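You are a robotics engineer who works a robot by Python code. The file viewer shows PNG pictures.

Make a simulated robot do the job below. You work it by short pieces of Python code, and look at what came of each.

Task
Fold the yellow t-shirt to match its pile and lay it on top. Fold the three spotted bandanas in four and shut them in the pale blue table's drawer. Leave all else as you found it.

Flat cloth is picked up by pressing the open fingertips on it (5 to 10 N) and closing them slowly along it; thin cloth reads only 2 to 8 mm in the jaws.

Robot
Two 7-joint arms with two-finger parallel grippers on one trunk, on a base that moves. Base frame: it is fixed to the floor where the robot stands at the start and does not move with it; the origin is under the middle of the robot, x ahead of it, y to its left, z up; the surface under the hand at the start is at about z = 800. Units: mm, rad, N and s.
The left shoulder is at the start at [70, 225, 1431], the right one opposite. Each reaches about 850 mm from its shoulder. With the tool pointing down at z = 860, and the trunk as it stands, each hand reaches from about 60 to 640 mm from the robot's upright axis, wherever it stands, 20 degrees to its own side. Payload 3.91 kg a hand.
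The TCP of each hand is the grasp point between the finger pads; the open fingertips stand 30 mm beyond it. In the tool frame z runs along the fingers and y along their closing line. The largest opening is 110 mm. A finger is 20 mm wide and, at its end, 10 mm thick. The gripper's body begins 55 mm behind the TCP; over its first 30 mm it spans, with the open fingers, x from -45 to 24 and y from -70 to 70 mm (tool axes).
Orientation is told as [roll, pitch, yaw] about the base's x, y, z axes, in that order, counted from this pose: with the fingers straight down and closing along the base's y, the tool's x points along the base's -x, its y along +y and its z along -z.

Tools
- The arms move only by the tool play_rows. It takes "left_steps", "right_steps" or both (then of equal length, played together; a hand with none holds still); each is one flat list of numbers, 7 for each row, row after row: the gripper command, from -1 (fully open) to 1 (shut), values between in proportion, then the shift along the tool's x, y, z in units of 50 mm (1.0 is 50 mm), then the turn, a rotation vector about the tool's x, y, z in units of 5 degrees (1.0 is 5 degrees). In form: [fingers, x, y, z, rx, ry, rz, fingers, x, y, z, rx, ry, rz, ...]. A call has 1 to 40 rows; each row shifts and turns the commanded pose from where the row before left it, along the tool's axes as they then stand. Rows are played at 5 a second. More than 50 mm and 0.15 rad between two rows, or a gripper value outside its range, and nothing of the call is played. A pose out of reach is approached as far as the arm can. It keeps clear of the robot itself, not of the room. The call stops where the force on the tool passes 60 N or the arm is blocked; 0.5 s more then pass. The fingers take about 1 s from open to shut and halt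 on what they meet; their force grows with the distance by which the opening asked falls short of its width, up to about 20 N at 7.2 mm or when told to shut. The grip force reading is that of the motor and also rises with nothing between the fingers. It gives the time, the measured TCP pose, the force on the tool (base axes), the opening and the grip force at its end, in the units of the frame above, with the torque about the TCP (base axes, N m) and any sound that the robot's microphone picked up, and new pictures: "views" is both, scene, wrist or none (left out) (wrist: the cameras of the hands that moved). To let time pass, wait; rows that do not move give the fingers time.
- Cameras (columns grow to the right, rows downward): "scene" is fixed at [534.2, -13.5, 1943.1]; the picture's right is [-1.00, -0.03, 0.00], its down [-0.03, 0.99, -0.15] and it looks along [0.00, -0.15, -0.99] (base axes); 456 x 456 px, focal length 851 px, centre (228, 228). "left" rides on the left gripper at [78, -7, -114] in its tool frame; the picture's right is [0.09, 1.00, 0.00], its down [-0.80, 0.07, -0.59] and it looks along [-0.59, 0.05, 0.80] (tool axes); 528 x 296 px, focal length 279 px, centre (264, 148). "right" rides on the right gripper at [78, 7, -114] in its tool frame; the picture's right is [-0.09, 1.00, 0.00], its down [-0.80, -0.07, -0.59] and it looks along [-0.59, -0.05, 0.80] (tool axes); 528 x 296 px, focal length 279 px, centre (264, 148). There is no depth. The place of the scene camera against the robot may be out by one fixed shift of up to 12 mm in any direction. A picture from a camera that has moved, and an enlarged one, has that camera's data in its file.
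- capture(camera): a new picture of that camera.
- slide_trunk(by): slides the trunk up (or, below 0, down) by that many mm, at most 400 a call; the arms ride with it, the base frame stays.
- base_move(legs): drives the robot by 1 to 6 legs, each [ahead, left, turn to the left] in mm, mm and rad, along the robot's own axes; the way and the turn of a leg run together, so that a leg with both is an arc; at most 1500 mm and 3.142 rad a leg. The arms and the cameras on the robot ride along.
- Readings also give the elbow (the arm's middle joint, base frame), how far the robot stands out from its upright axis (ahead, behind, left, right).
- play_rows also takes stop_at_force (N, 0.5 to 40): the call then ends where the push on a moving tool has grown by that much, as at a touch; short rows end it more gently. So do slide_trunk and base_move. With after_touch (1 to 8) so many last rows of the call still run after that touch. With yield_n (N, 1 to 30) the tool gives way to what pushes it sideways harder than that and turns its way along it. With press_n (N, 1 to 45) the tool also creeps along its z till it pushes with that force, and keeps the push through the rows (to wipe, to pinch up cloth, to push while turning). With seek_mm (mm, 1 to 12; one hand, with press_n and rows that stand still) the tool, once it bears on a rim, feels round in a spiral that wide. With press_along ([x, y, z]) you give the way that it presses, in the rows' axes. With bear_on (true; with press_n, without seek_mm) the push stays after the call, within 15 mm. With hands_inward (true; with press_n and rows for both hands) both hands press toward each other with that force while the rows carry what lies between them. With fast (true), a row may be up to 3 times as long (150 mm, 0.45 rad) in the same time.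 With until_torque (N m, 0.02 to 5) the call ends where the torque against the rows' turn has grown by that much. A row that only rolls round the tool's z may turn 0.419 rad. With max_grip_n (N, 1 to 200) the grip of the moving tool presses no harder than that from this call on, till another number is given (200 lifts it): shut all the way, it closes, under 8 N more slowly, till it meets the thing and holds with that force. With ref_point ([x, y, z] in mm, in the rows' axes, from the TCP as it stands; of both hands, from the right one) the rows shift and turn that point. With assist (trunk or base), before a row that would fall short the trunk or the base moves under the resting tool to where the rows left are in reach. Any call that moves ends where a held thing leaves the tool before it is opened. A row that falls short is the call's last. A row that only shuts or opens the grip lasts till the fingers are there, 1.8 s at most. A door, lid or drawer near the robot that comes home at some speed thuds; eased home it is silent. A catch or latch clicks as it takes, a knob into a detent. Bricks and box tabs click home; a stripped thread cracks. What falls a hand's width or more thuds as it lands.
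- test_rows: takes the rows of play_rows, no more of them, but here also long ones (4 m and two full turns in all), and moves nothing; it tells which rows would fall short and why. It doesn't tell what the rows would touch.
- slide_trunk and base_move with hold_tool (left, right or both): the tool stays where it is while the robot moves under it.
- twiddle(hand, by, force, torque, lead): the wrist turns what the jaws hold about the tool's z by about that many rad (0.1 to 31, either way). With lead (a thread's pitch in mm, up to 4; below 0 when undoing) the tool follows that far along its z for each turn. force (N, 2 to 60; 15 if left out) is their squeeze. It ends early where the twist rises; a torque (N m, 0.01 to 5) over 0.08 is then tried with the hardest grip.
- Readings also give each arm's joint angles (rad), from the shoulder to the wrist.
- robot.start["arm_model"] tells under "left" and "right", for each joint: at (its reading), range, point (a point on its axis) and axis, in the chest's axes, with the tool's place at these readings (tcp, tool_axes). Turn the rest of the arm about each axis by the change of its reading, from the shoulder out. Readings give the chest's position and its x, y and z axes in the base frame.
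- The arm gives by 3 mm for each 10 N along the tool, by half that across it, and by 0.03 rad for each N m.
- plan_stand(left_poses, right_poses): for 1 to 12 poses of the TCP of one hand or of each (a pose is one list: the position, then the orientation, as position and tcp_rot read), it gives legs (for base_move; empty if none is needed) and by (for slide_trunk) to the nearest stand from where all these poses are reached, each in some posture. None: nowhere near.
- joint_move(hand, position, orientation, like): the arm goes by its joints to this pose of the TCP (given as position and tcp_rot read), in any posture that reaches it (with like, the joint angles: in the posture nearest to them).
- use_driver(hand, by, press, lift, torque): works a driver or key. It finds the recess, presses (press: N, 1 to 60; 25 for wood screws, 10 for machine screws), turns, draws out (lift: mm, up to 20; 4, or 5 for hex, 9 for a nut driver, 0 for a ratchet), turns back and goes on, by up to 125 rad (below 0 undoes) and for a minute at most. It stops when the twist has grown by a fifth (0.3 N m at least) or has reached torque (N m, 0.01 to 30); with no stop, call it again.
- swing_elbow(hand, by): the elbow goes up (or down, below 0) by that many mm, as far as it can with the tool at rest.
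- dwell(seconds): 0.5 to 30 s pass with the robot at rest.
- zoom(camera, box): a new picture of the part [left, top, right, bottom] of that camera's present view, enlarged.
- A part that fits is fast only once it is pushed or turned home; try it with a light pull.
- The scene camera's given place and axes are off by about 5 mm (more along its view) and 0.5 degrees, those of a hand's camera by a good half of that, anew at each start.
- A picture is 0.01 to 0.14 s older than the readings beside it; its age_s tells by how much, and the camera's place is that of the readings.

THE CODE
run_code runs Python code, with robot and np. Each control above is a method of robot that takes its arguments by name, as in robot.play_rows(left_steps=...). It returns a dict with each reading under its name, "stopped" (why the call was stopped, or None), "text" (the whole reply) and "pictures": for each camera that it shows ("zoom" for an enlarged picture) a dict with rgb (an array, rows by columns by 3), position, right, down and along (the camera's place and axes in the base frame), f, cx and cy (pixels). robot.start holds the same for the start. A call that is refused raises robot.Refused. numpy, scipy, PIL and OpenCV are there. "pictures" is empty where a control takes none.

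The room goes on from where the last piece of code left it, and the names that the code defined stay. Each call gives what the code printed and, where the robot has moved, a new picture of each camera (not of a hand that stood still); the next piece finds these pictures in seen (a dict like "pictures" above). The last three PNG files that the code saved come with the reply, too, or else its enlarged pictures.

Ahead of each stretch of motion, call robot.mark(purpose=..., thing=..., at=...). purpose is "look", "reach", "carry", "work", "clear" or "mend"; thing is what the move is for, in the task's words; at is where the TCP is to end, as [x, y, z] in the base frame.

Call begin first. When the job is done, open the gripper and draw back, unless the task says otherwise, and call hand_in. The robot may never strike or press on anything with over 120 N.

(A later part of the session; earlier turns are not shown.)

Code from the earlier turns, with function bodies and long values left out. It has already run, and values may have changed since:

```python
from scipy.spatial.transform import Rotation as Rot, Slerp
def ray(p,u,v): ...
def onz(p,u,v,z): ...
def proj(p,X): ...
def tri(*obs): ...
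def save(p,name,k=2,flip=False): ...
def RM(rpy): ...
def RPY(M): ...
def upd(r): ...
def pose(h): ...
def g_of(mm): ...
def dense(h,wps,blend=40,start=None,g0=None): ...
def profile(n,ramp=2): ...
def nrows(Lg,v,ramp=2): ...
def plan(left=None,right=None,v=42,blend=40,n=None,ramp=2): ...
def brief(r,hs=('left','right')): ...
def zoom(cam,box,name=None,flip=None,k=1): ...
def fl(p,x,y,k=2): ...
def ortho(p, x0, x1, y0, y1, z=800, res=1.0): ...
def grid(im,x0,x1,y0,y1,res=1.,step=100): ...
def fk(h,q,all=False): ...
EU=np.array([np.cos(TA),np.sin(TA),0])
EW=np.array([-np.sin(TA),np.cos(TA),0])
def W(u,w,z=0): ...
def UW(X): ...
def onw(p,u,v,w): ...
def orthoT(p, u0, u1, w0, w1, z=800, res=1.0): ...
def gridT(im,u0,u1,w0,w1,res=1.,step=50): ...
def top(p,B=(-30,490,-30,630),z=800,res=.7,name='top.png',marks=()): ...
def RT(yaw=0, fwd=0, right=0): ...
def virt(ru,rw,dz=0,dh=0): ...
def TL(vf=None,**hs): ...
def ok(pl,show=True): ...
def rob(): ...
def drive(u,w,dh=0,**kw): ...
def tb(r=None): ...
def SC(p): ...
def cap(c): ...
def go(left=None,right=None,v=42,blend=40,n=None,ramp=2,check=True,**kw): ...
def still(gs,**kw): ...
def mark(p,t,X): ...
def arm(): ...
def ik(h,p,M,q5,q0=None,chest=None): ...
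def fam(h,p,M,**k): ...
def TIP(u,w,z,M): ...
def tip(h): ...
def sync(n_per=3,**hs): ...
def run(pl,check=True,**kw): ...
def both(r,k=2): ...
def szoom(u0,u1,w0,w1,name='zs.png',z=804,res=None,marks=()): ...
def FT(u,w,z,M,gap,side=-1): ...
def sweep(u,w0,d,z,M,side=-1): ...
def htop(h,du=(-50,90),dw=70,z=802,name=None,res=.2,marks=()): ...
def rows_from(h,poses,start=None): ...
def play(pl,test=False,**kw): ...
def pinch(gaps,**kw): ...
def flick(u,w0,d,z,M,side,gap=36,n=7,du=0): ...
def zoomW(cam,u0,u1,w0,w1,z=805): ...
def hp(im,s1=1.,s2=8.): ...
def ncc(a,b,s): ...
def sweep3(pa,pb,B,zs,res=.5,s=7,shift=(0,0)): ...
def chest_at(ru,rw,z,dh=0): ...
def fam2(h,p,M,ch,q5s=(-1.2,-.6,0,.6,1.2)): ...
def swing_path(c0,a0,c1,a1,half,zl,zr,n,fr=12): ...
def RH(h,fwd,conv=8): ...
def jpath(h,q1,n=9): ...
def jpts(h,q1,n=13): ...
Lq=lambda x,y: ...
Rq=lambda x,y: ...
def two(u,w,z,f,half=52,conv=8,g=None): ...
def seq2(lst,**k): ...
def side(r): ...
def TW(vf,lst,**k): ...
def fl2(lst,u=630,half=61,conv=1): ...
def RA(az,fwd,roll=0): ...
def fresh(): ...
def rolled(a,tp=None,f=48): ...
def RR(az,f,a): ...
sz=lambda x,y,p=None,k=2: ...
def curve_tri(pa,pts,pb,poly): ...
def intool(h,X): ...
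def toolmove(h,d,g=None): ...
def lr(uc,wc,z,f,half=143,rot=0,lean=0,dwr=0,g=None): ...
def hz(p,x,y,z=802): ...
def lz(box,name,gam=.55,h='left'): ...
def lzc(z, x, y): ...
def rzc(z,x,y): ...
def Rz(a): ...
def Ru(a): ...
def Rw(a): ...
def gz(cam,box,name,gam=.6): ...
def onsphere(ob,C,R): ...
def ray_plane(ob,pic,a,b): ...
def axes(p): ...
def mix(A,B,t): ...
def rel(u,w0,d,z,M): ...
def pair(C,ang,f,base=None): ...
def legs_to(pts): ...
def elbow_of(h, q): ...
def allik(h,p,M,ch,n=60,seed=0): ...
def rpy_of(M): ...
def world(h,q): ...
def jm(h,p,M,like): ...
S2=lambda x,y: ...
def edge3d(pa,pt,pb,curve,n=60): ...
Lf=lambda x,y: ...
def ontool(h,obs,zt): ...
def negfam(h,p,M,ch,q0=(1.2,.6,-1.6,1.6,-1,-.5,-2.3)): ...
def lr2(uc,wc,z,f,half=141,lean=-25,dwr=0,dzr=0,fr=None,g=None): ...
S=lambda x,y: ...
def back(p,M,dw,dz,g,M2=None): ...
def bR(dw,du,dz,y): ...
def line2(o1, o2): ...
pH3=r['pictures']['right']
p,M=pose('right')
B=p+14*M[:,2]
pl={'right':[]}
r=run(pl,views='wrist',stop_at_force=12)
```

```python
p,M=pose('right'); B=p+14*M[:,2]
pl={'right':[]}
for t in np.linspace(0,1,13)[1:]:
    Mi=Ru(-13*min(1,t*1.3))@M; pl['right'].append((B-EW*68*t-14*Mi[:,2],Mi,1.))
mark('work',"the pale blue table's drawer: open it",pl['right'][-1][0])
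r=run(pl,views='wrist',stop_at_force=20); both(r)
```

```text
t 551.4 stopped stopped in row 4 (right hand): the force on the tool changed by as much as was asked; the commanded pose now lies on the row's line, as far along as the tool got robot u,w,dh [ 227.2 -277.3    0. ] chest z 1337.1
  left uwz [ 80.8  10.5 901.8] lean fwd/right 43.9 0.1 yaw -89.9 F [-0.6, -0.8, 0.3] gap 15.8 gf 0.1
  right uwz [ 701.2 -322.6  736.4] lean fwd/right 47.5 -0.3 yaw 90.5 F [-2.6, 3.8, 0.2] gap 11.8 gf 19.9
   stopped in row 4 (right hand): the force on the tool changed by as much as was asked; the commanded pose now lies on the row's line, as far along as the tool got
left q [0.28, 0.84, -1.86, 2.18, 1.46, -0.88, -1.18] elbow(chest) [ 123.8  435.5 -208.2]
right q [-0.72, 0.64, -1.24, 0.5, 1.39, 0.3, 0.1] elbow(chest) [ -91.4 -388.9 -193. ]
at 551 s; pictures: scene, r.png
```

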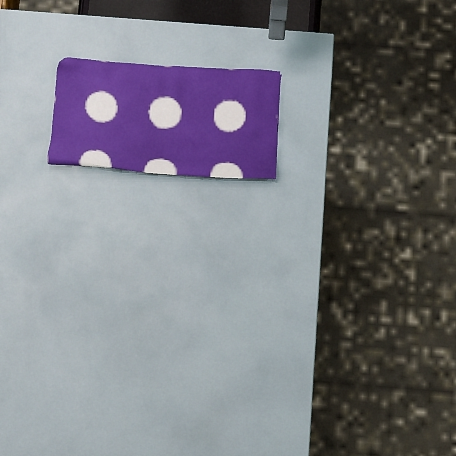

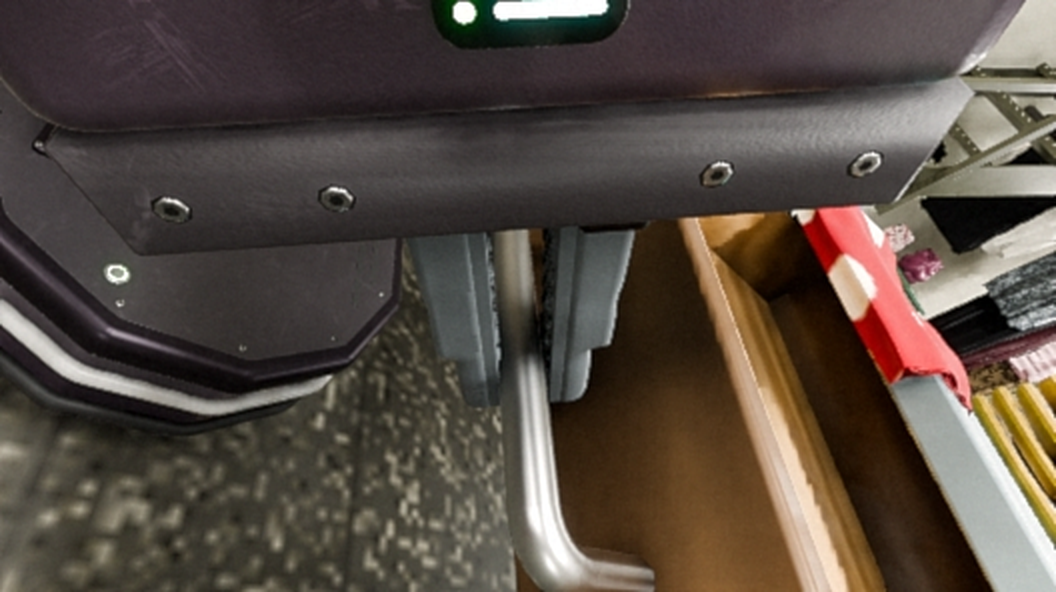

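```python
p,M=pose('right'); g=g_of(26)
st=[(p,M,g)]*3
ws=[(p-38*M[:,2],M,g),(p-38*M[:,2]+np.array([0,0,70])+5*EW,Ru(-8)@M,g_of(36)),(W(690,-215,985),RT(70,22),g_of(50))]
pl=plan(right=ws,v=44,blend=35); pl['right']=st+pl['right']
mark('clear',"the pale blue table's drawer",ws[-1][0])
r=run(pl,views='wrist'); both(r)
pD=r['pictures']['right']
top(pD,B=(400,1000,-340,140),z=767,res=.6,name='top.png')
```

```text
t 555.9 stopped None robot u,w,dh [ 227.1 -277.     0.2] chest z 1337.8
  left uwz [ 81.1  11.  901.9] lean fwd/right 43.9 0.1 yaw -89.9 F [0.0, -1.1, 0.2] gap 15.8 gf 0.1
  right uwz [ 690.9 -214.1  983.4] lean fwd/right 21.6 -0.1 yaw 71.4 F [-1.8, -0.6, -1.1] gap 50.6 gf 0.1
left q [0.28, 0.84, -1.86, 2.18, 1.46, -0.88, -1.18] elbow(chest) [ 122.1  436.2 -209.2]
right q [-0.74, 2.08, -1.61, 2.25, 1.16, -0.05, 0.18] elbow(chest) [ 155.6 -495.    96.9]
at 556 s; pictures: scene, right, r.png, top.png
```

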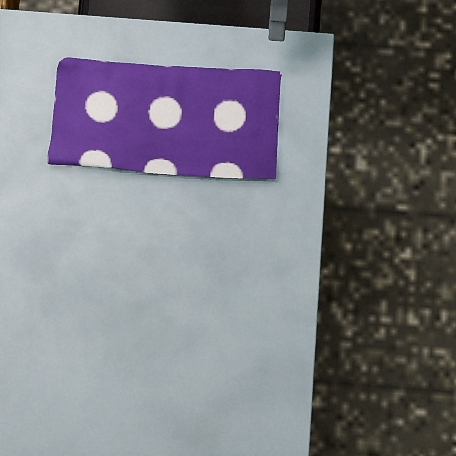

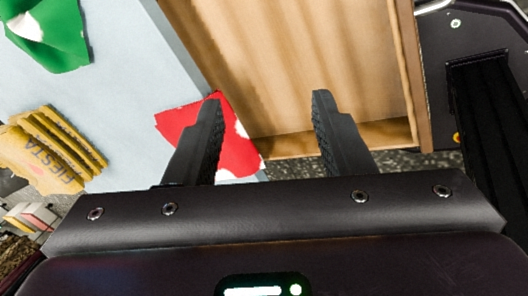

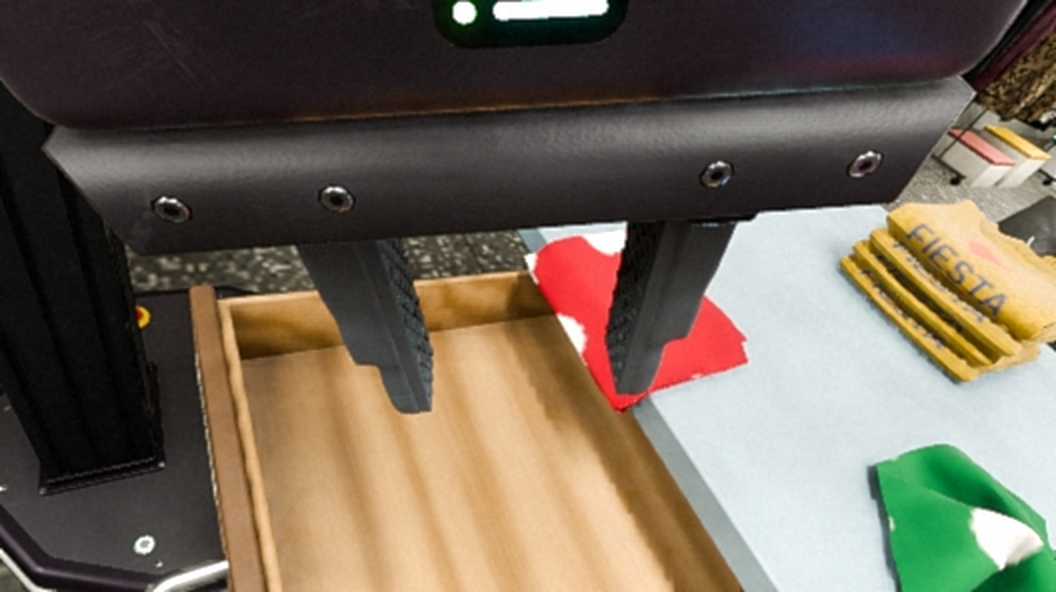

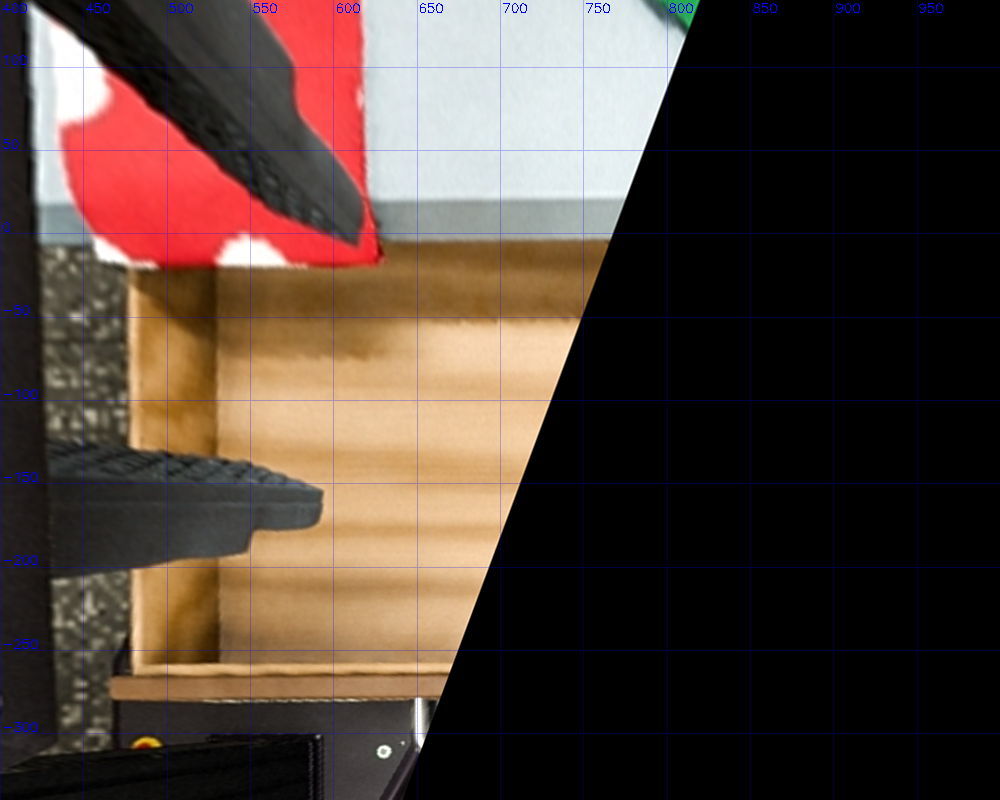

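```python
print('cam',UW(pD['position']).round())
def onu(ob,u):
    o,d=ray(*ob); O=UW(o); return UW(o+d*(u-O[0])/(d@EU))
print('side top',[UW(onz(*fl(pD,*q),z)).round(1) for q in [(300,293),(470,276)] for z in (755,767)])
for u in (480,484,488): print('floor',u,[onu(fl(pD,*q),u).round(1) for q in [(243,359),(345,345),(500,321)]])
print('front inner top',[UW(onz(*fl(pD,*q),z)).round(1) for q in [(232,303),(282,588)] for z in (755,767)])
print('panel',[UW(onz(*fl(pD,*q),767)).round(1) for q in [(191,287),(213,286),(234,588),(262,588)]])
ch=chest_at(227,-277,1338)
for nm,h,(u,w,z),M in [('near','right',(226,77,808),RT(0,5)),('near up','right',(226,77,900),RT(0,5)),('far','left',(224,196,808),RT(-180,-4)),('far up','left',(224,196,900),RT(-180,-4))]:
    o=allik(h,*TIP(u,w,z,M),ch,n=40); print(nm,len(o))
    for q in o[::max(1,len(o)//6)]: print('   ',q.round(2),elbow_of(h,q).round())
```

```text
cam [ 762. -287. 1078.]
side top [array([ 468.9, -210.4,  755. ]), array([ 479.9, -213.3,  767. ]), array([466.6, -70.5, 755. ]), array([477.6, -78.5, 767. ])]
floor 480 [array([ 480. , -249.5,  699.4]), array([ 480. , -174. ,  698.9]), array([480. , -28.4, 702.5])]
floor 484 [array([ 484. , -250. ,  704.7]), array([ 484. , -175.6,  704.3]), array([484. , -32. , 707.8])]
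floor 488 [array([ 488. , -250.6,  710.1]), array([ 488. , -177.2,  709.7]), array([488. , -35.7, 713.1])]
front inner top [array([ 472.6, -255.3,  755. ]), array([ 483.4, -256.5,  767. ]), array([ 666.2, -256.5,  755. ]), array([ 669.8, -257.7,  767. ])]
panel [array([ 466. , -278.4,  767. ]), array([ 466.6, -265.8,  767. ]), array([ 662.5, -277.3,  767. ]), array([ 666.7, -266. ,  767. ])]
near 13
    [ 0.   0.  -0.9  1.6  1.  -1.5 -0.1] [  80. -214. -299.]
    [-0.   0.1 -0.8  1.7  0.3 -1.5  0.5] [  68. -242. -299.]
    [-0.   0.1 -0.7  1.7 -0.3 -1.5  1. ] [  71. -245. -299.]
    [-0.   0.1 -0.7  1.7 -0.6 -1.5  1.2] [  78. -242. -299.]
    [ 0.1  0.1 -0.6  1.6 -1.1 -1.5  1.7] [ 102. -236. -297.]
    [ 0.8  0.3 -1.4  1.5 -1.4 -0.8  2.7] [ 272. -287. -208.]
    [ 1.6 -0.1 -2.4  1.7 -0.7 -0.2 -3. ] [ 362. -180.  -18.]
near up 7
    [-0.1 -0.  -0.5  1.9 -0.6 -1.8  1.1] [  55. -202. -299.]
    [ 0.   0.1 -0.8  1.9  0.2 -1.8  0.7] [  83. -247. -298.]
    [ 0.1  0.2 -0.9  1.9  0.4 -1.8  0.5] [  99. -258. -296.]
    [-0.1 -0.3 -0.3  1.8 -1.2 -1.9  1.4] [  48. -130. -284.]
    [-0.1 -0.4 -0.2  1.8 -1.4 -2.   1.5] [  49. -109. -277.]
    [ 0.4  0.2 -1.3  1.8  1.3 -1.9  0. ] [ 184. -273. -271.]
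    [ 1.6  0.1 -2.1  1.9 -1.  -0.2 -3. ] [ 366. -235.   10.]
far 9
    [ 0.4 -0.1 -0.3  1.  -1.  -1.5 -1.8] [ 202.  176. -263.]
    [ 0.5 -0.1 -0.4  0.9 -1.2 -1.5 -1.6] [ 224.  182. -251.]
    [ 0.6 -0.1 -0.5  0.9 -1.3 -1.3 -1.4] [ 245.  191. -239.]
    [ 0.9  0.  -1.1  0.8 -1.4 -0.7 -1. ] [ 300.  218. -188.]
    [ 1.   0.1 -1.5  0.9 -1.3 -0.4 -0.8] [ 323.  222. -155.]
    [ 1.   0.1 -1.5  0.9 -1.3 -0.4 -0.8] [ 325.  222. -151.]
    [ 1.1  0.  -1.8  0.9 -1.2 -0.2 -0.7] [ 339.  218. -125.]
    [ 1.3  0.  -2.   1.  -1.1  0.  -0.5] [350. 209. -95.]
    [ 1.5 -0.1 -2.4  1.1 -0.8  0.3 -0.2] [359. 180. -46.]
far up 12
    [ 0.3 -0.2 -0.4  1.4 -0.1 -1.9 -2.6] [ 166.  162. -276.]
    [ 0.5 -0.1 -0.8  1.3  1.1 -1.9  2.8] [ 215.  185. -257.]
    [ 0.4 -0.4  0.   1.3 -1.2 -2.  -1.8] [ 182.  110. -251.]
    [ 1.2  0.1 -1.5  1.2 -1.5 -0.2 -0.6] [348. 247. -99.]
    [ 1.2  0.1 -1.6  1.2 -1.4 -0.2 -0.6] [349. 247. -98.]
    [ 1.2  0.1 -1.6  1.2 -1.4 -0.2 -0.6] [349. 247. -98.]
at 556 s; pictures: none, as the robot has not moved
```

```python
pS=cap('scene')
tilt=0.8
MLp=RT(-180+tilt,-4); MRp=RT(tilt,5)
gp=g_of(62)
wl=[(*TIP(150,130,915,RT(-135,18)),g_of(45)),(*TIP(224.3,196,870,MLp),gp)]
wr=[(*TIP(470,-40,940,RT(40,24)),g_of(56)),(*TIP(270,60,880,RT(6,16)),gp),(*TIP(226,77,845,RT(tilt,8)),gp)]
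pl=plan(left=wl,right=wr,v=42,blend=60); ok(pl)
```

```text
16 rows: left hand would fall short: row 16 (row 16: the arm would meet the robot's body; short by 6.0 mm and 0.035 rad; another posture of the arm reaches the last pose) || right hand would fall short: row 4, 5, 6, 7, 8, 9, 10, 11, 12, 13, 14, 15 (row 4: joint 1, 4 at its end (1 is at the shoulder); short by 6.0 mm and 0.017 rad; another posture of the arm reaches the last pose)
at 556 s; pictures: scene
```

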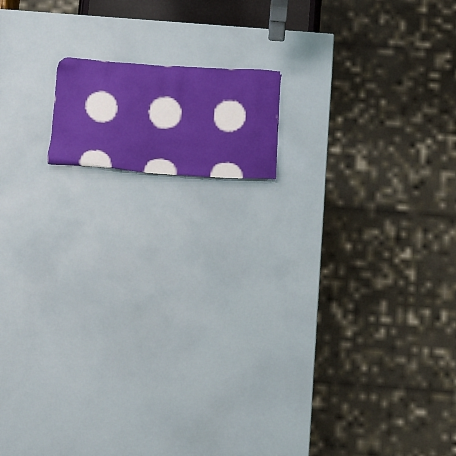

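```python
for z in (870,845,808):
    wl=[(*TIP(150,130,915,RT(-135,18)),g_of(45)),(*TIP(224.3,196,z,MLp),gp)]
    ok(plan(left=wl,v=42,blend=60))
o=allik('right',*TIP(240,60,890,RT(0,22)),ch,n=40)
for q in o: print('   ',q.round(2),elbow_of('right',q).round())
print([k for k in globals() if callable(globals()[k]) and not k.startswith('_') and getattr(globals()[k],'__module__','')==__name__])
```

```text
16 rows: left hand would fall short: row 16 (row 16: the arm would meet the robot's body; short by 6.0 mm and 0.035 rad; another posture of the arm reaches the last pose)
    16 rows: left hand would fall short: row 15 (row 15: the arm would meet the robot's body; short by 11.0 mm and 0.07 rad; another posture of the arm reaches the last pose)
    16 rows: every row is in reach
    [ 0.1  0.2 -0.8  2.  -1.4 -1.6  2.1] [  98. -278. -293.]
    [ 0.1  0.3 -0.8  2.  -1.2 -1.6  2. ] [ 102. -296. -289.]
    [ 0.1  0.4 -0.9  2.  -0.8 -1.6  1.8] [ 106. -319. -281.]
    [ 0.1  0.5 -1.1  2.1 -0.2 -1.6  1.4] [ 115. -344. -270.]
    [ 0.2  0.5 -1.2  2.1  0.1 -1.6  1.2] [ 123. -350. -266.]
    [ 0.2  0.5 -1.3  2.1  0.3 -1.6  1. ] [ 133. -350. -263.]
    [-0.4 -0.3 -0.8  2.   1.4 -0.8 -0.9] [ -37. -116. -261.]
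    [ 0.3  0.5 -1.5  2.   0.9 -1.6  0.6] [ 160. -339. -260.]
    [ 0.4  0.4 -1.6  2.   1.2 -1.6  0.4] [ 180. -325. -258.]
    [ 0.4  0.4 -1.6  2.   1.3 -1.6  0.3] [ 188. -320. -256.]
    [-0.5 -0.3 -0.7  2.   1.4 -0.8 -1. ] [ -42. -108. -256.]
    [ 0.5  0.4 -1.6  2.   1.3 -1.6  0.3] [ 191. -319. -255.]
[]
at 556 s; pictures: scene
```

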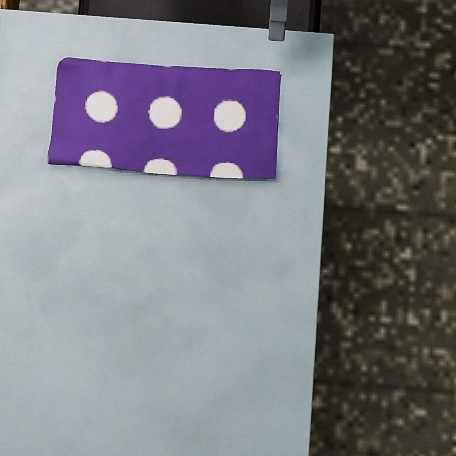

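```python
def rpy(M):
    return Rot.from_matrix(M@RM([0,0,0]).T).as_euler('xyz').tolist()
assert np.allclose(RM(rpy(MLp)),MLp,atol=1e-6)
def jm(h,p,M,like):
    r=upd(robot.joint_move(hand=h,position=[float(x) for x in p],orientation=rpy(M),like=[float(x) for x in like])); tb(r); arm(); return r
p,M=TIP(224.3,198,890,MLp)
o=allik('left',p,M,ch,n=40)
for q in o: print('   ',q.round(2),elbow_of('left',q).round())
```

```text
[ 0.3 -0.2 -0.4  1.4 -0.1 -1.8 -2.6] [ 167.  163. -276.]
    [ 0.3 -0.3 -0.1  1.3 -1.  -1.9 -1.9] [ 178.  128. -260.]
    [ 0.5 -0.1 -0.8  1.2  1.2 -1.9  2.8] [ 216.  178. -255.]
    [ 0.5 -0.1 -0.9  1.2  1.3 -2.   2.7] [ 226.  178. -249.]
    [ 0.4 -0.4  0.   1.2 -1.3 -2.  -1.7] [ 191.  111. -247.]
    [ 0.6 -0.1 -0.9  1.1  1.4 -2.   2.6] [ 233.  178. -244.]
    [ 0.6 -0.1 -0.9  1.1  1.4 -2.   2.6] [ 236.  178. -242.]
    [ 1.2  0.1 -1.5  1.1 -1.5 -0.3 -0.6] [ 344.  243. -111.]
    [ 1.2  0.1 -1.5  1.1 -1.5 -0.3 -0.6] [ 344.  243. -110.]
    [ 1.2  0.1 -1.5  1.1 -1.4 -0.3 -0.6] [ 346.  244. -106.]
    [ 1.2  0.1 -1.6  1.1 -1.4 -0.2 -0.5] [350. 243. -94.]
    [ 1.3  0.1 -1.7  1.2 -1.4 -0.1 -0.5] [354. 242. -83.]
    [ 1.4  0.1 -1.8  1.2 -1.3 -0.  -0.5] [358. 239. -66.]
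    [ 1.5  0.1 -2.   1.2 -1.1  0.2 -0.3] [365. 227. -26.]
    [ 1.6  0.  -2.2  1.3 -1.   0.3 -0.2] [366. 214.  -2.]
    [ 1.8 -0.1 -2.5  1.4 -0.6  0.5  0. ] [357. 173.  47.]
at 556 s; pictures: none, as the robot has not moved
```

```python
mark('reach','purple bandana: middle line, for the second fold',p)
r=jm('left',p,M,[1.42,0.1,-1.85,1.2,-1.25,0.05,-0.45])
p2,M2=TIP(250,40,895,RT(tilt,22))
o=allik('right',p2,M2,ch,n=30)
for q in o: print('   ',q.round(2),elbow_of('right',q).round())
```

```text
t 560.0 stopped None robot u,w,dh [ 227.2 -276.9    0.2] chest z 1337.4
  left uwz [224.5 200.1 920.1] lean fwd/right -4.0 -0.1 yaw -179.1 F [0.9, -0.4, -0.5] gap 15.8 gf 0.2
  right uwz [ 690.5 -213.7  983.3] lean fwd/right 21.6 -0.1 yaw 71.5 F [0.1, -0.5, -3.3] gap 50.6 gf 0.1
left q [1.4, 0.13, -1.84, 1.26, -1.26, -0.02, -0.41] elbow(chest) [360.7 246.7 -56.9]
right q [-0.74, 2.08, -1.61, 2.26, 1.16, -0.05, 0.18] elbow(chest) [ 151.9 -493.7   96.1]
    [ 0.1  0.4 -0.9  2.1 -0.8 -1.6  1.8] [  94. -332. -278.]
    [ 0.1  0.5 -1.1  2.1 -0.4 -1.6  1.5] [ 106. -355. -267.]
    [-0.5 -0.3 -0.8  2.   1.4 -0.8 -1. ] [ -54. -128. -258.]
    [ 0.4  0.5 -1.5  2.1  0.7 -1.6  0.8] [ 161. -360. -249.]
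    [ 0.4  0.5 -1.6  2.1  0.9 -1.6  0.7] [ 170. -356. -248.]
    [ 0.4  0.5 -1.6  2.1  0.9 -1.6  0.7] [ 170. -356. -248.]
    [ 0.4  0.5 -1.6  2.1  1.  -1.6  0.6] [ 179. -351. -246.]
at 560 s; pictures: scene, left
```

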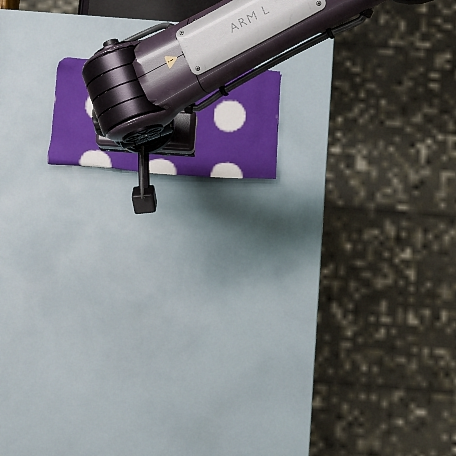

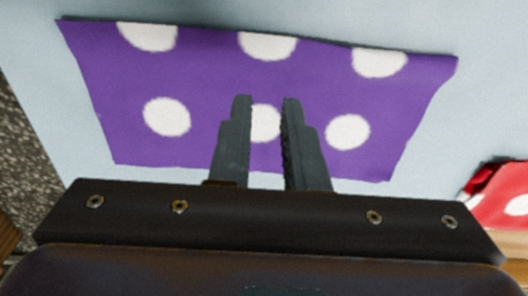

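```python
mark('reach','purple bandana: middle line, for the second fold',p2)
r=jm('right',p2,M2,[0.25,0.5,-1.3,2.1,0.2,-1.6,1.1])
wl=[(*TIP(224.3,196,850,MLp),gp),(*TIP(224.3,196,822,MLp),gp)]
wr=[(*TIP(228,72,848,RT(tilt,10)),gp),(*TIP(226,77,822,MRp),gp)]
pl=sync(3.5,left=wl,right=wr); ok(pl)
```

```text
t 563.6 stopped None robot u,w,dh [ 227.2 -276.9    0.2] chest z 1337.4
  left uwz [224.2 200.1 920.4] lean fwd/right -4.0 -0.1 yaw -179.2 F [1.5, 0.4, -0.3] gap 15.8 gf 0.0
  right uwz [249.9  29.4 923.3] lean fwd/right 21.8 0.0 yaw 1.1 F [-0.5, 0.1, -3.1] gap 50.6 gf 0.1
left q [1.4, 0.12, -1.84, 1.26, -1.27, -0.02, -0.41] elbow(chest) [360.  243.7 -55.4]
right q [0.25, 0.57, -1.33, 2.17, 0.19, -1.58, 1.16] elbow(chest) [ 135.9 -370.8 -251.7]
    9 rows: every row is in reach
at 564 s; pictures: scene, right
```

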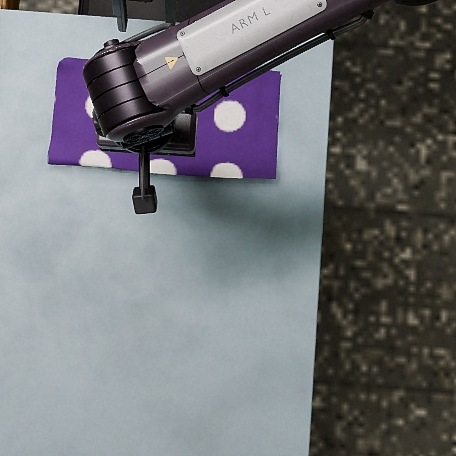

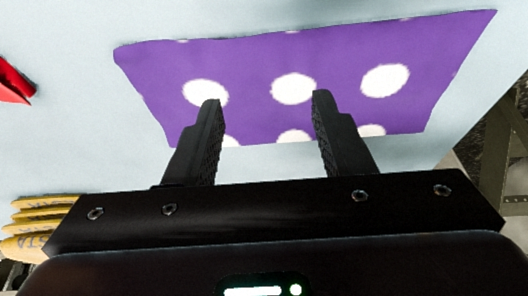

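```python
pLc=cap('left'); pRc=cap('right')
top(pLc,B=(30,430,0,260),z=805,res=.45,name='tl.png',marks=[(224.3,196),(226,77)])
top(pRc,B=(30,430,0,260),z=804,res=.45,name='tr.png',marks=[(224.3,196),(226,77)])
```

```text
at 564 s; pictures: tl.png, tr.png
```

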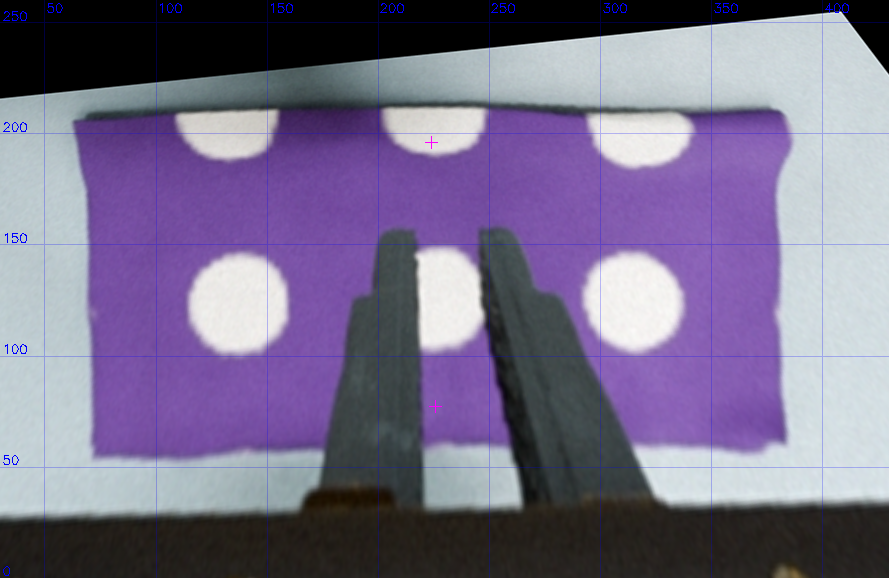

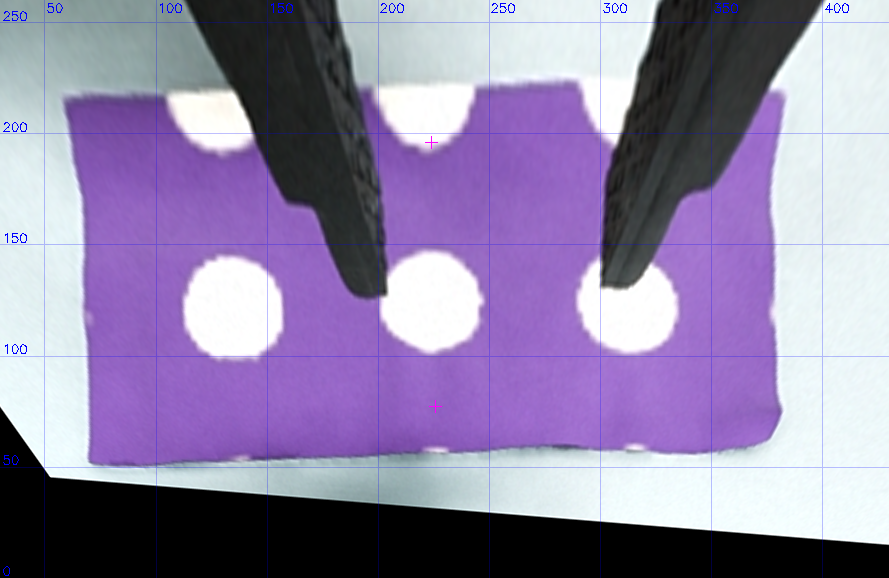

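```python
wl=[(*TIP(224.2,196,850,MLp),gp),(*TIP(224.2,196,809,MLp),gp)]
wr=[(*TIP(227,73,848,RT(tilt,10)),gp),(*TIP(225.3,77,809,MRp),gp)]
pl=sync(4,left=wl,right=wr)
mark('reach','purple bandana: middle line, for the second fold',wl[-1][0])
r=run(pl)
r=pinch({'left':62,'right':62},force=7)
```

```text
t 566.8 stopped None robot u,w,dh [ 227.2 -276.9    0.2] chest z 1337.3
  left uwz [223.9 197.8 839. ] lean fwd/right -4.2 0.2 yaw -179.2 F [1.3, 1.1, -0.2] gap 61.9 gf 0.0
  right uwz [225.9  74.  838.7] lean fwd/right 5.2 -0.2 yaw 0.6 F [-0.3, 1.2, 0.0] gap 61.7 gf 0.2
left q [1.25, 0.05, -1.93, 1.05, -1.13, -0.04, -0.52] elbow(chest) [349.3 220.7 -99.1]
right q [-0.05, 0.14, -0.79, 1.74, 0.1, -1.53, 0.69] elbow(chest) [  64.9 -252.6 -299. ]
t 575.7 stopped None robot u,w,dh [ 227.2 -276.9    0.2] chest z 1337.4
  left uwz [224.2 197.7 832.2] lean fwd/right -3.6 0.2 yaw -179.1 F [0.4, 1.0, 6.9] gap 4.3 gf 4.5
  right uwz [225.4  75.5 832.5] lean fwd/right 5.2 -0.3 yaw 0.9 F [1.5, -0.4, 7.5] gap 3.8 gf 3.2
left q [1.24, 0.04, -1.94, 1.03, -1.11, -0.04, -0.52] elbow(chest) [ 348.8  217.5 -103.6]
right q [-0.05, 0.13, -0.78, 1.71, 0.1, -1.51, 0.68] elbow(chest) [  66.9 -250.7 -299.2]
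at 576 s; pictures: scene, right, left, l.png, r.png
```

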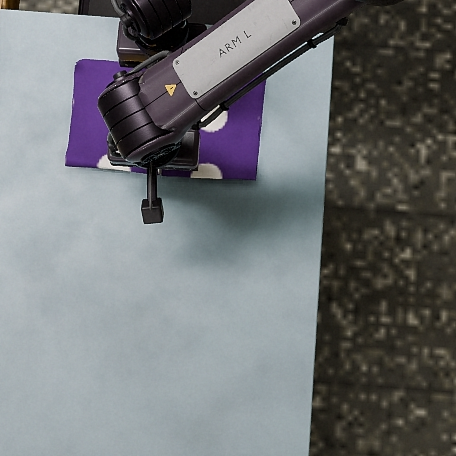

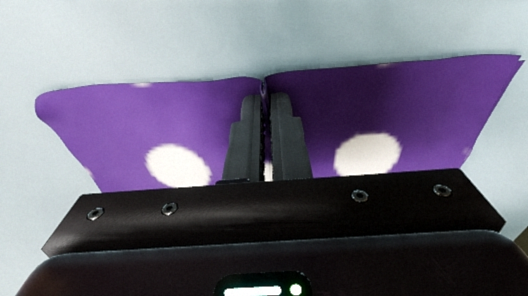

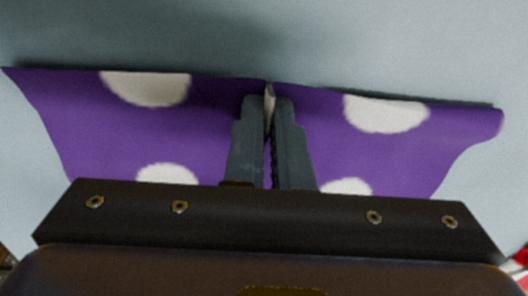

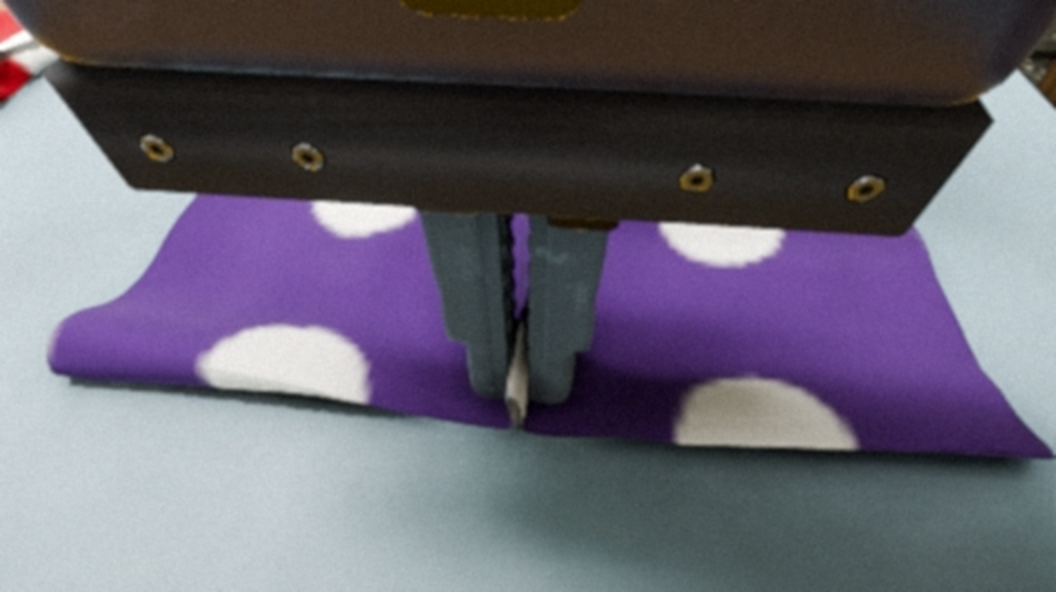

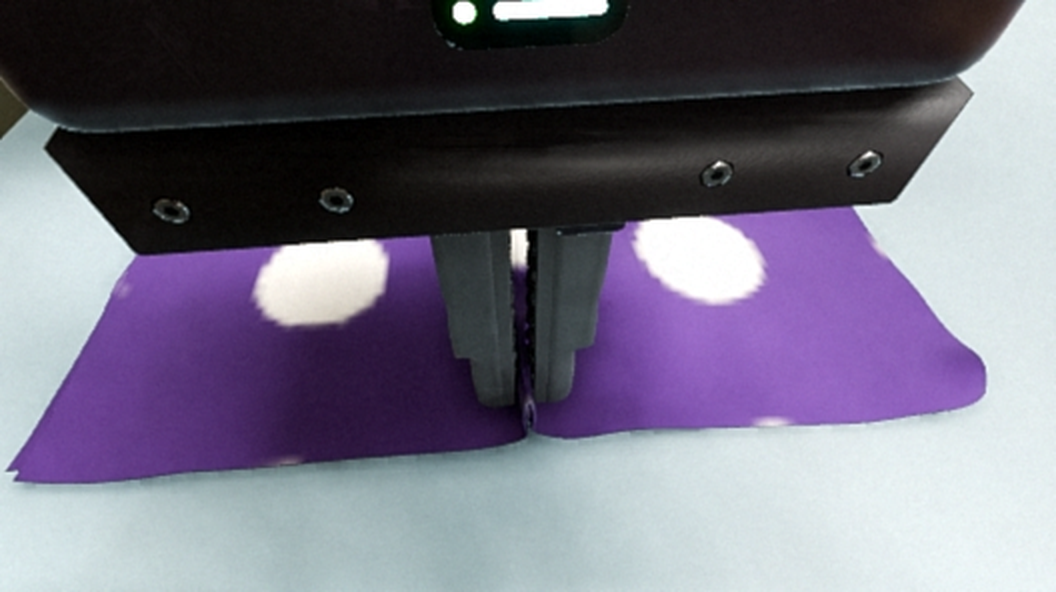

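```python
pLc=r['pictures']['left']; pRc=r['pictures']['right']
print('near ends',hz(pRc,8,470,803).round(1),hz(pRc,14,481,801).round(1),hz(pRc,986,380,806).round(1))
print('far ends',hz(pLc,1050,456,806).round(1),hz(pLc,48,360,812).round(1),hz(pLc,70,379,801).round(1))
pL_,ML=pose('left'); pR_,MR=pose('right')
C0=(pL_+30*ML[:,2]+pR_+30*MR[:,2])/2; BASE=((pL_,ML),(pR_,MR),C0); print(UW(C0))
a,b=pair(C0+[0,0,40],0,0,BASE)
pl=plan(left=[a],right=[b],n=5); ok(pl)
mark('work','purple bandana: second fold',a[0]+[0,0,110])
r=run(pl)
r=upd(robot.slide_trunk(by=102)); tb(r)
pLc=cap('left'); pRc=cap('right'); save(pLc,'l.png',2,True); save(pRc,'r.png',2,True)
```

```text
near ends [ 89.   59.6 803. ] [ 90.3  57.5 801. ] [352.9  64.5 806. ]
far ends [ 89.1 208.  806. ] [354.6 210.7 812. ] [355.9 210.1 801. ]
[224.7 137.  802.4]
    5 rows: every row is in reach
t 577.2 stopped None robot u,w,dh [ 227.2 -276.9    0.2] chest z 1337.3
  left uwz [223.3 197.9 872.8] lean fwd/right -3.9 0.2 yaw -179.1 F [1.2, 1.0, -0.3] gap 4.1 gf 4.5
  right uwz [225.7  74.9 872.4] lean fwd/right 5.2 -0.3 yaw 0.9 F [-0.2, 1.4, -3.0] gap 3.6 gf 2.1
left q [1.31, 0.09, -1.88, 1.16, -1.19, -0.05, -0.47] elbow(chest) [354.5 233.7 -82.1]
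right q [-0.04, 0.14, -0.79, 1.83, 0.1, -1.62, 0.69] elbow(chest) [  67.8 -253.6 -299. ]
t 579.0 stopped None robot u,w,dh [ 227.2 -276.9    0.2] chest z 1438.8
  left uwz [224.5 198.3 974.5] lean fwd/right -4.1 0.2 yaw -179.1 F [1.3, 0.7, -0.5] gap 4.1 gf 4.7
  right uwz [225.3  75.4 973.4] lean fwd/right 5.2 -0.3 yaw 0.9 F [-1.3, 0.6, -2.0] gap 3.6 gf 2.6
at 579 s; pictures: scene, right, left, l.png, r.png
```

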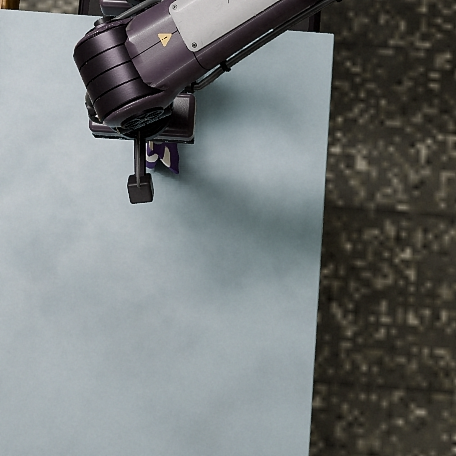

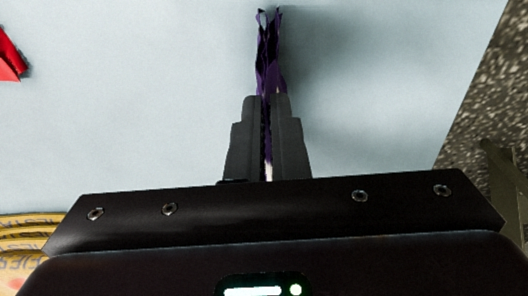

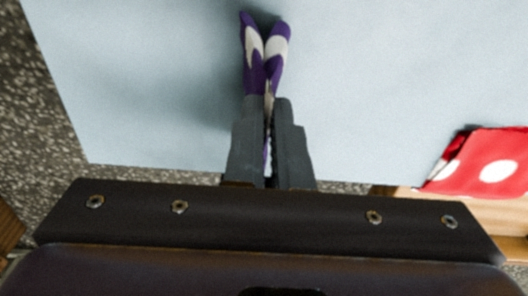

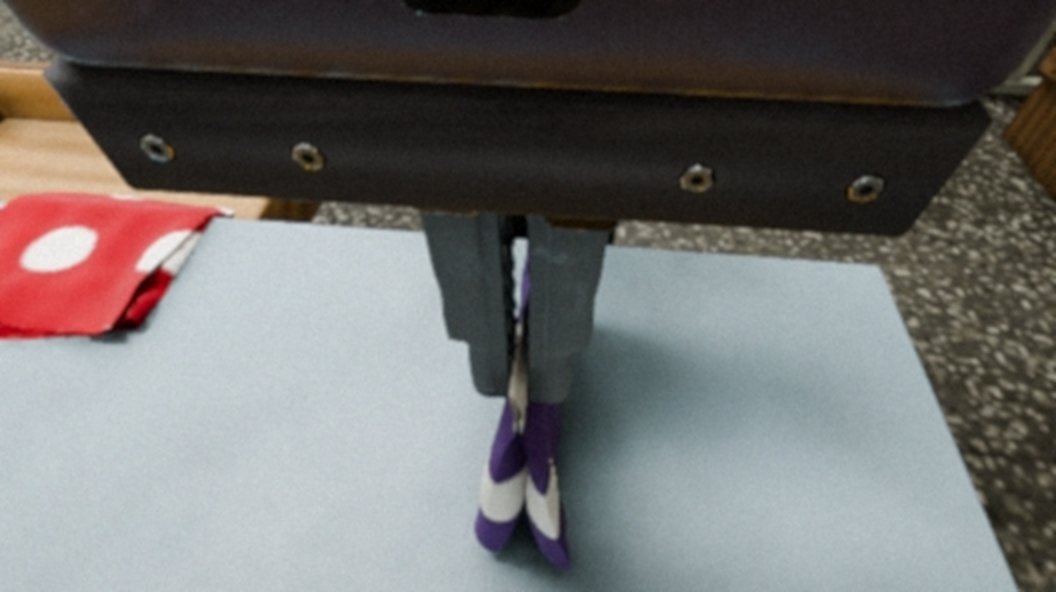

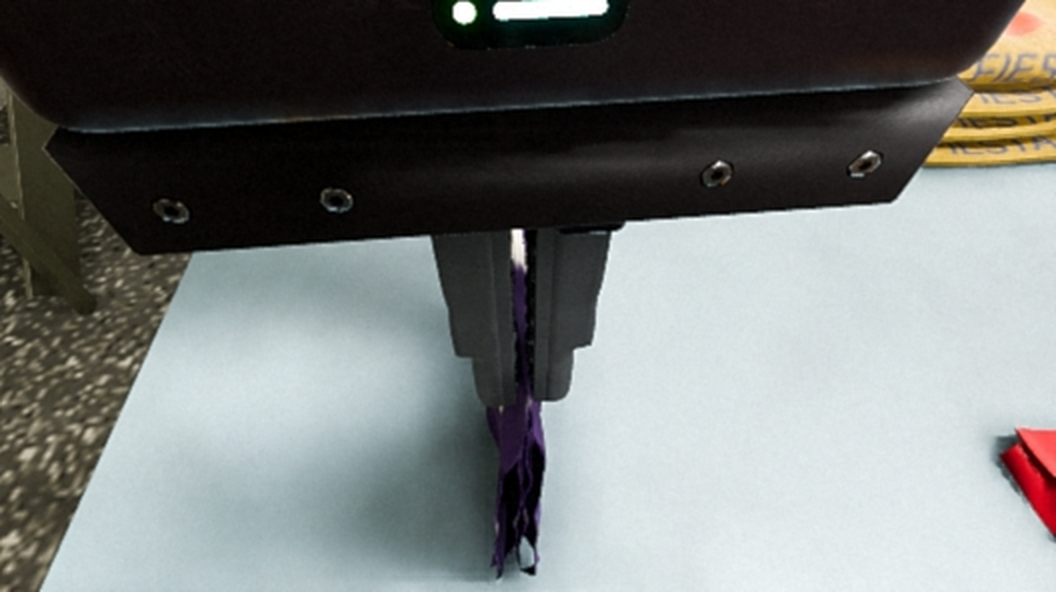

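```python
ang=90-tilt
Cs=W(224.7,137,944); 
def pr_(u,w,z,a,f): return pair(W(u,w,z),a,f,BASE)
way=[pr_(235,133,958,ang*.3,3),pr_(252,128,970,ang*.65,11),pr_(270,125,976,ang,20)]
pl=sync(4.6,left=[x[0] for x in way],right=[x[1] for x in way]); ok(pl)
for (ru,rw,cz) in [(757,-490,1300),(757,-490,1250)]:
  for (w,z,f) in [(-35,850,15),(-80,790,24),(-150,719,27)]:
    a,b=pr_(800,w,z,ang,f)
    print(cz,w,z)
    o=allik('left',*a,chest_at(ru,rw,cz),n=16)
    print('  L',[q.round(1).tolist() for q in o[::max(1,len(o)//3)]])
    fam2('right',*b,chest_at(ru,rw,cz),q5s=(-.6,0,.6))
```

```text
16 rows: every row is in reach
1300 -35 850
  L [[0.1, 0.0, -0.8, 1.7, 1.0, -1.5, -1.8], [0.2, 0.0, -0.4, 1.6, -1.2, -1.5, 0.1], [0.3, 0.0, -0.4, 1.6, -1.5, -1.5, 0.3]]
   q5 -0.6: q1 -0.08 q2 -0.02 q4 1.87 q6 -1.53 q7 -0.83 | q5 0.0: q1 -0.10 q2 0.01 q4 1.90 q6 -1.53 q7 -1.30 | q5 0.6: q1 -0.06 q2 0.02 q4 1.87 q6 -1.53 q7 -1.77
1300 -80 790
  L [[-0.1, 0.1, -0.8, 1.7, 0.8, -1.1, -1.6], [-0.2, -0.1, -0.7, 1.7, 0.8, -1.1, -1.8], [0.1, 0.4, -1.0, 1.8, 0.1, -1.3, -0.7], [0.3, 0.5, -1.1, 1.8, -0.5, -1.2, 0.0]]
   q5 -0.6: q1 0.35 q2 0.75 q4 1.90 q6 -1.02 q7 0.19 | q5 0.0: q1 -0.26 q2 0.32 q4 1.93 q6 -1.15 q7 -1.01 | q5 0.6: q1 -0.42 q2 -0.34 q4 1.90 q6 -1.02 q7 -2.20
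1300 -150 719
  L [[0.2, 0.5, -1.4, 1.7, 0.4, -1.1, -0.5], [-0.5, -0.2, -0.5, 1.7, 0.6, -0.6, -1.9], [-0.6, -0.4, -0.4, 1.7, 0.5, -0.6, -2.0]]
   q5 -0.6: q1 1.39 q2 -0.11 q4 1.81 q6 -0.87 q7 1.88 X | q5 0.0: q1 0.78 q2 0.73 q4 1.84 q6 -0.97 q7 0.31 | q5 0.6: q1 -0.36 q2 0.37 q4 1.81 q6 -0.87 q7 -1.27 X
1250 -35 850
  L [[0.1, -0.0, -0.5, 1.9, -0.4, -1.7, -0.7], [0.1, -0.1, -0.4, 1.8, -0.6, -1.7, -0.6], [0.1, -0.1, -0.3, 1.8, -0.8, -1.7, -0.4], [1.1, 0.4, -1.4, 1.7, -1.4, -0.6, 1.2]]
   q5 -0.6: q1 -0.06 q2 -0.13 q4 1.98 q6 -1.69 q7 -0.92 | q5 0.0: q1 -0.06 q2 0.00 q4 2.00 q6 -1.67 q7 -1.29 | q5 0.6: q1 0.01 q2 0.11 q4 1.98 q6 -1.69 q7 -1.67
1250 -80 790
  L [[0.0, 0.2, -0.9, 1.9, 0.9, -1.3, -1.5], [-0.3, -0.3, -0.6, 1.8, 1.2, -1.0, -2.4], [0.4, 0.4, -1.0, 1.8, -1.1, -1.3, 0.5], [0.5, 0.4, -1.1, 1.8, -1.1, -1.3, 0.7], [0.6, 0.4, -1.2, 1.8, -1.2, -1.2, 0.8]]
   q5 -0.6: q1 -0.12 q2 0.45 q4 2.04 q6 -1.26 q7 -0.35 | q5 0.0: q1 -0.28 q2 0.28 q4 2.07 q6 -1.29 q7 -1.06 | q5 0.6: q1 -0.32 q2 0.07 q4 2.04 q6 -1.26 q7 -1.76
1250 -150 719
  L [[-0.6, -0.2, -0.6, 1.8, 0.8, -0.7, -2.0], [-0.6, -0.3, -0.5, 1.8, 0.7, -0.7, -2.0], [-0.6, -0.4, -0.5, 1.8, 0.7, -0.7, -2.1], [0.6, 0.5, -1.7, 1.9, -0.3, -1.2, 0.4]]
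   q5 -0.6: q1 1.44 q2 0.23 q4 1.98 q6 -0.93 q7 1.54 X | q5 0.0: q1 0.43 q2 0.87 q4 2.01 q6 -1.05 q7 -0.03 | q5 0.6: q1 -0.52 q2 0.18 q4 1.98 q6 -0.93 q7 -1.60 X
at 580 s; pictures: scene
```

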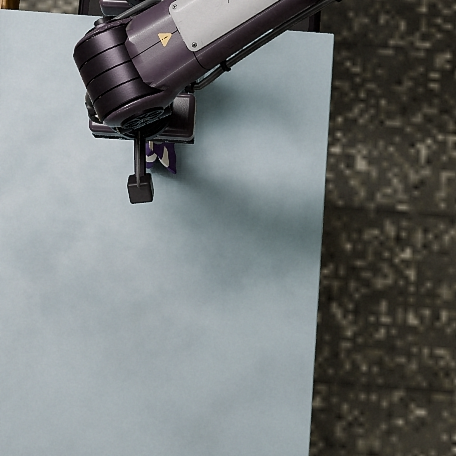

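```python
mark('carry','purple bandana: into the drawer',way[-1][0][0])
r=run(pl,views='wrist'); both(r)
```

```text
t 583.9 stopped None robot u,w,dh [ 227.2 -276.9    0.2] chest z 1438.5
  left uwz [ 209.1  114.4 1004.8] lean fwd/right 20.2 3.9 yaw -91.3 F [0.6, 0.5, -0.2] gap 4.1 gf 4.6
  right uwz [ 331.9  113.7 1005.8] lean fwd/right 19.6 -5.4 yaw 91.8 F [0.2, -2.6, 0.2] gap 3.6 gf 2.8
left q [1.04, 0.42, -1.65, 1.85, -1.23, -0.88, 1.27] elbow(chest) [ 309.3  329.1 -142.7]
right q [-0.22, 0.29, -0.34, 2.07, -0.63, -1.35, -0.51] elbow(chest) [  20.7 -304.6 -285.3]
at 584 s; pictures: scene, right, left, l.png, r.png
```

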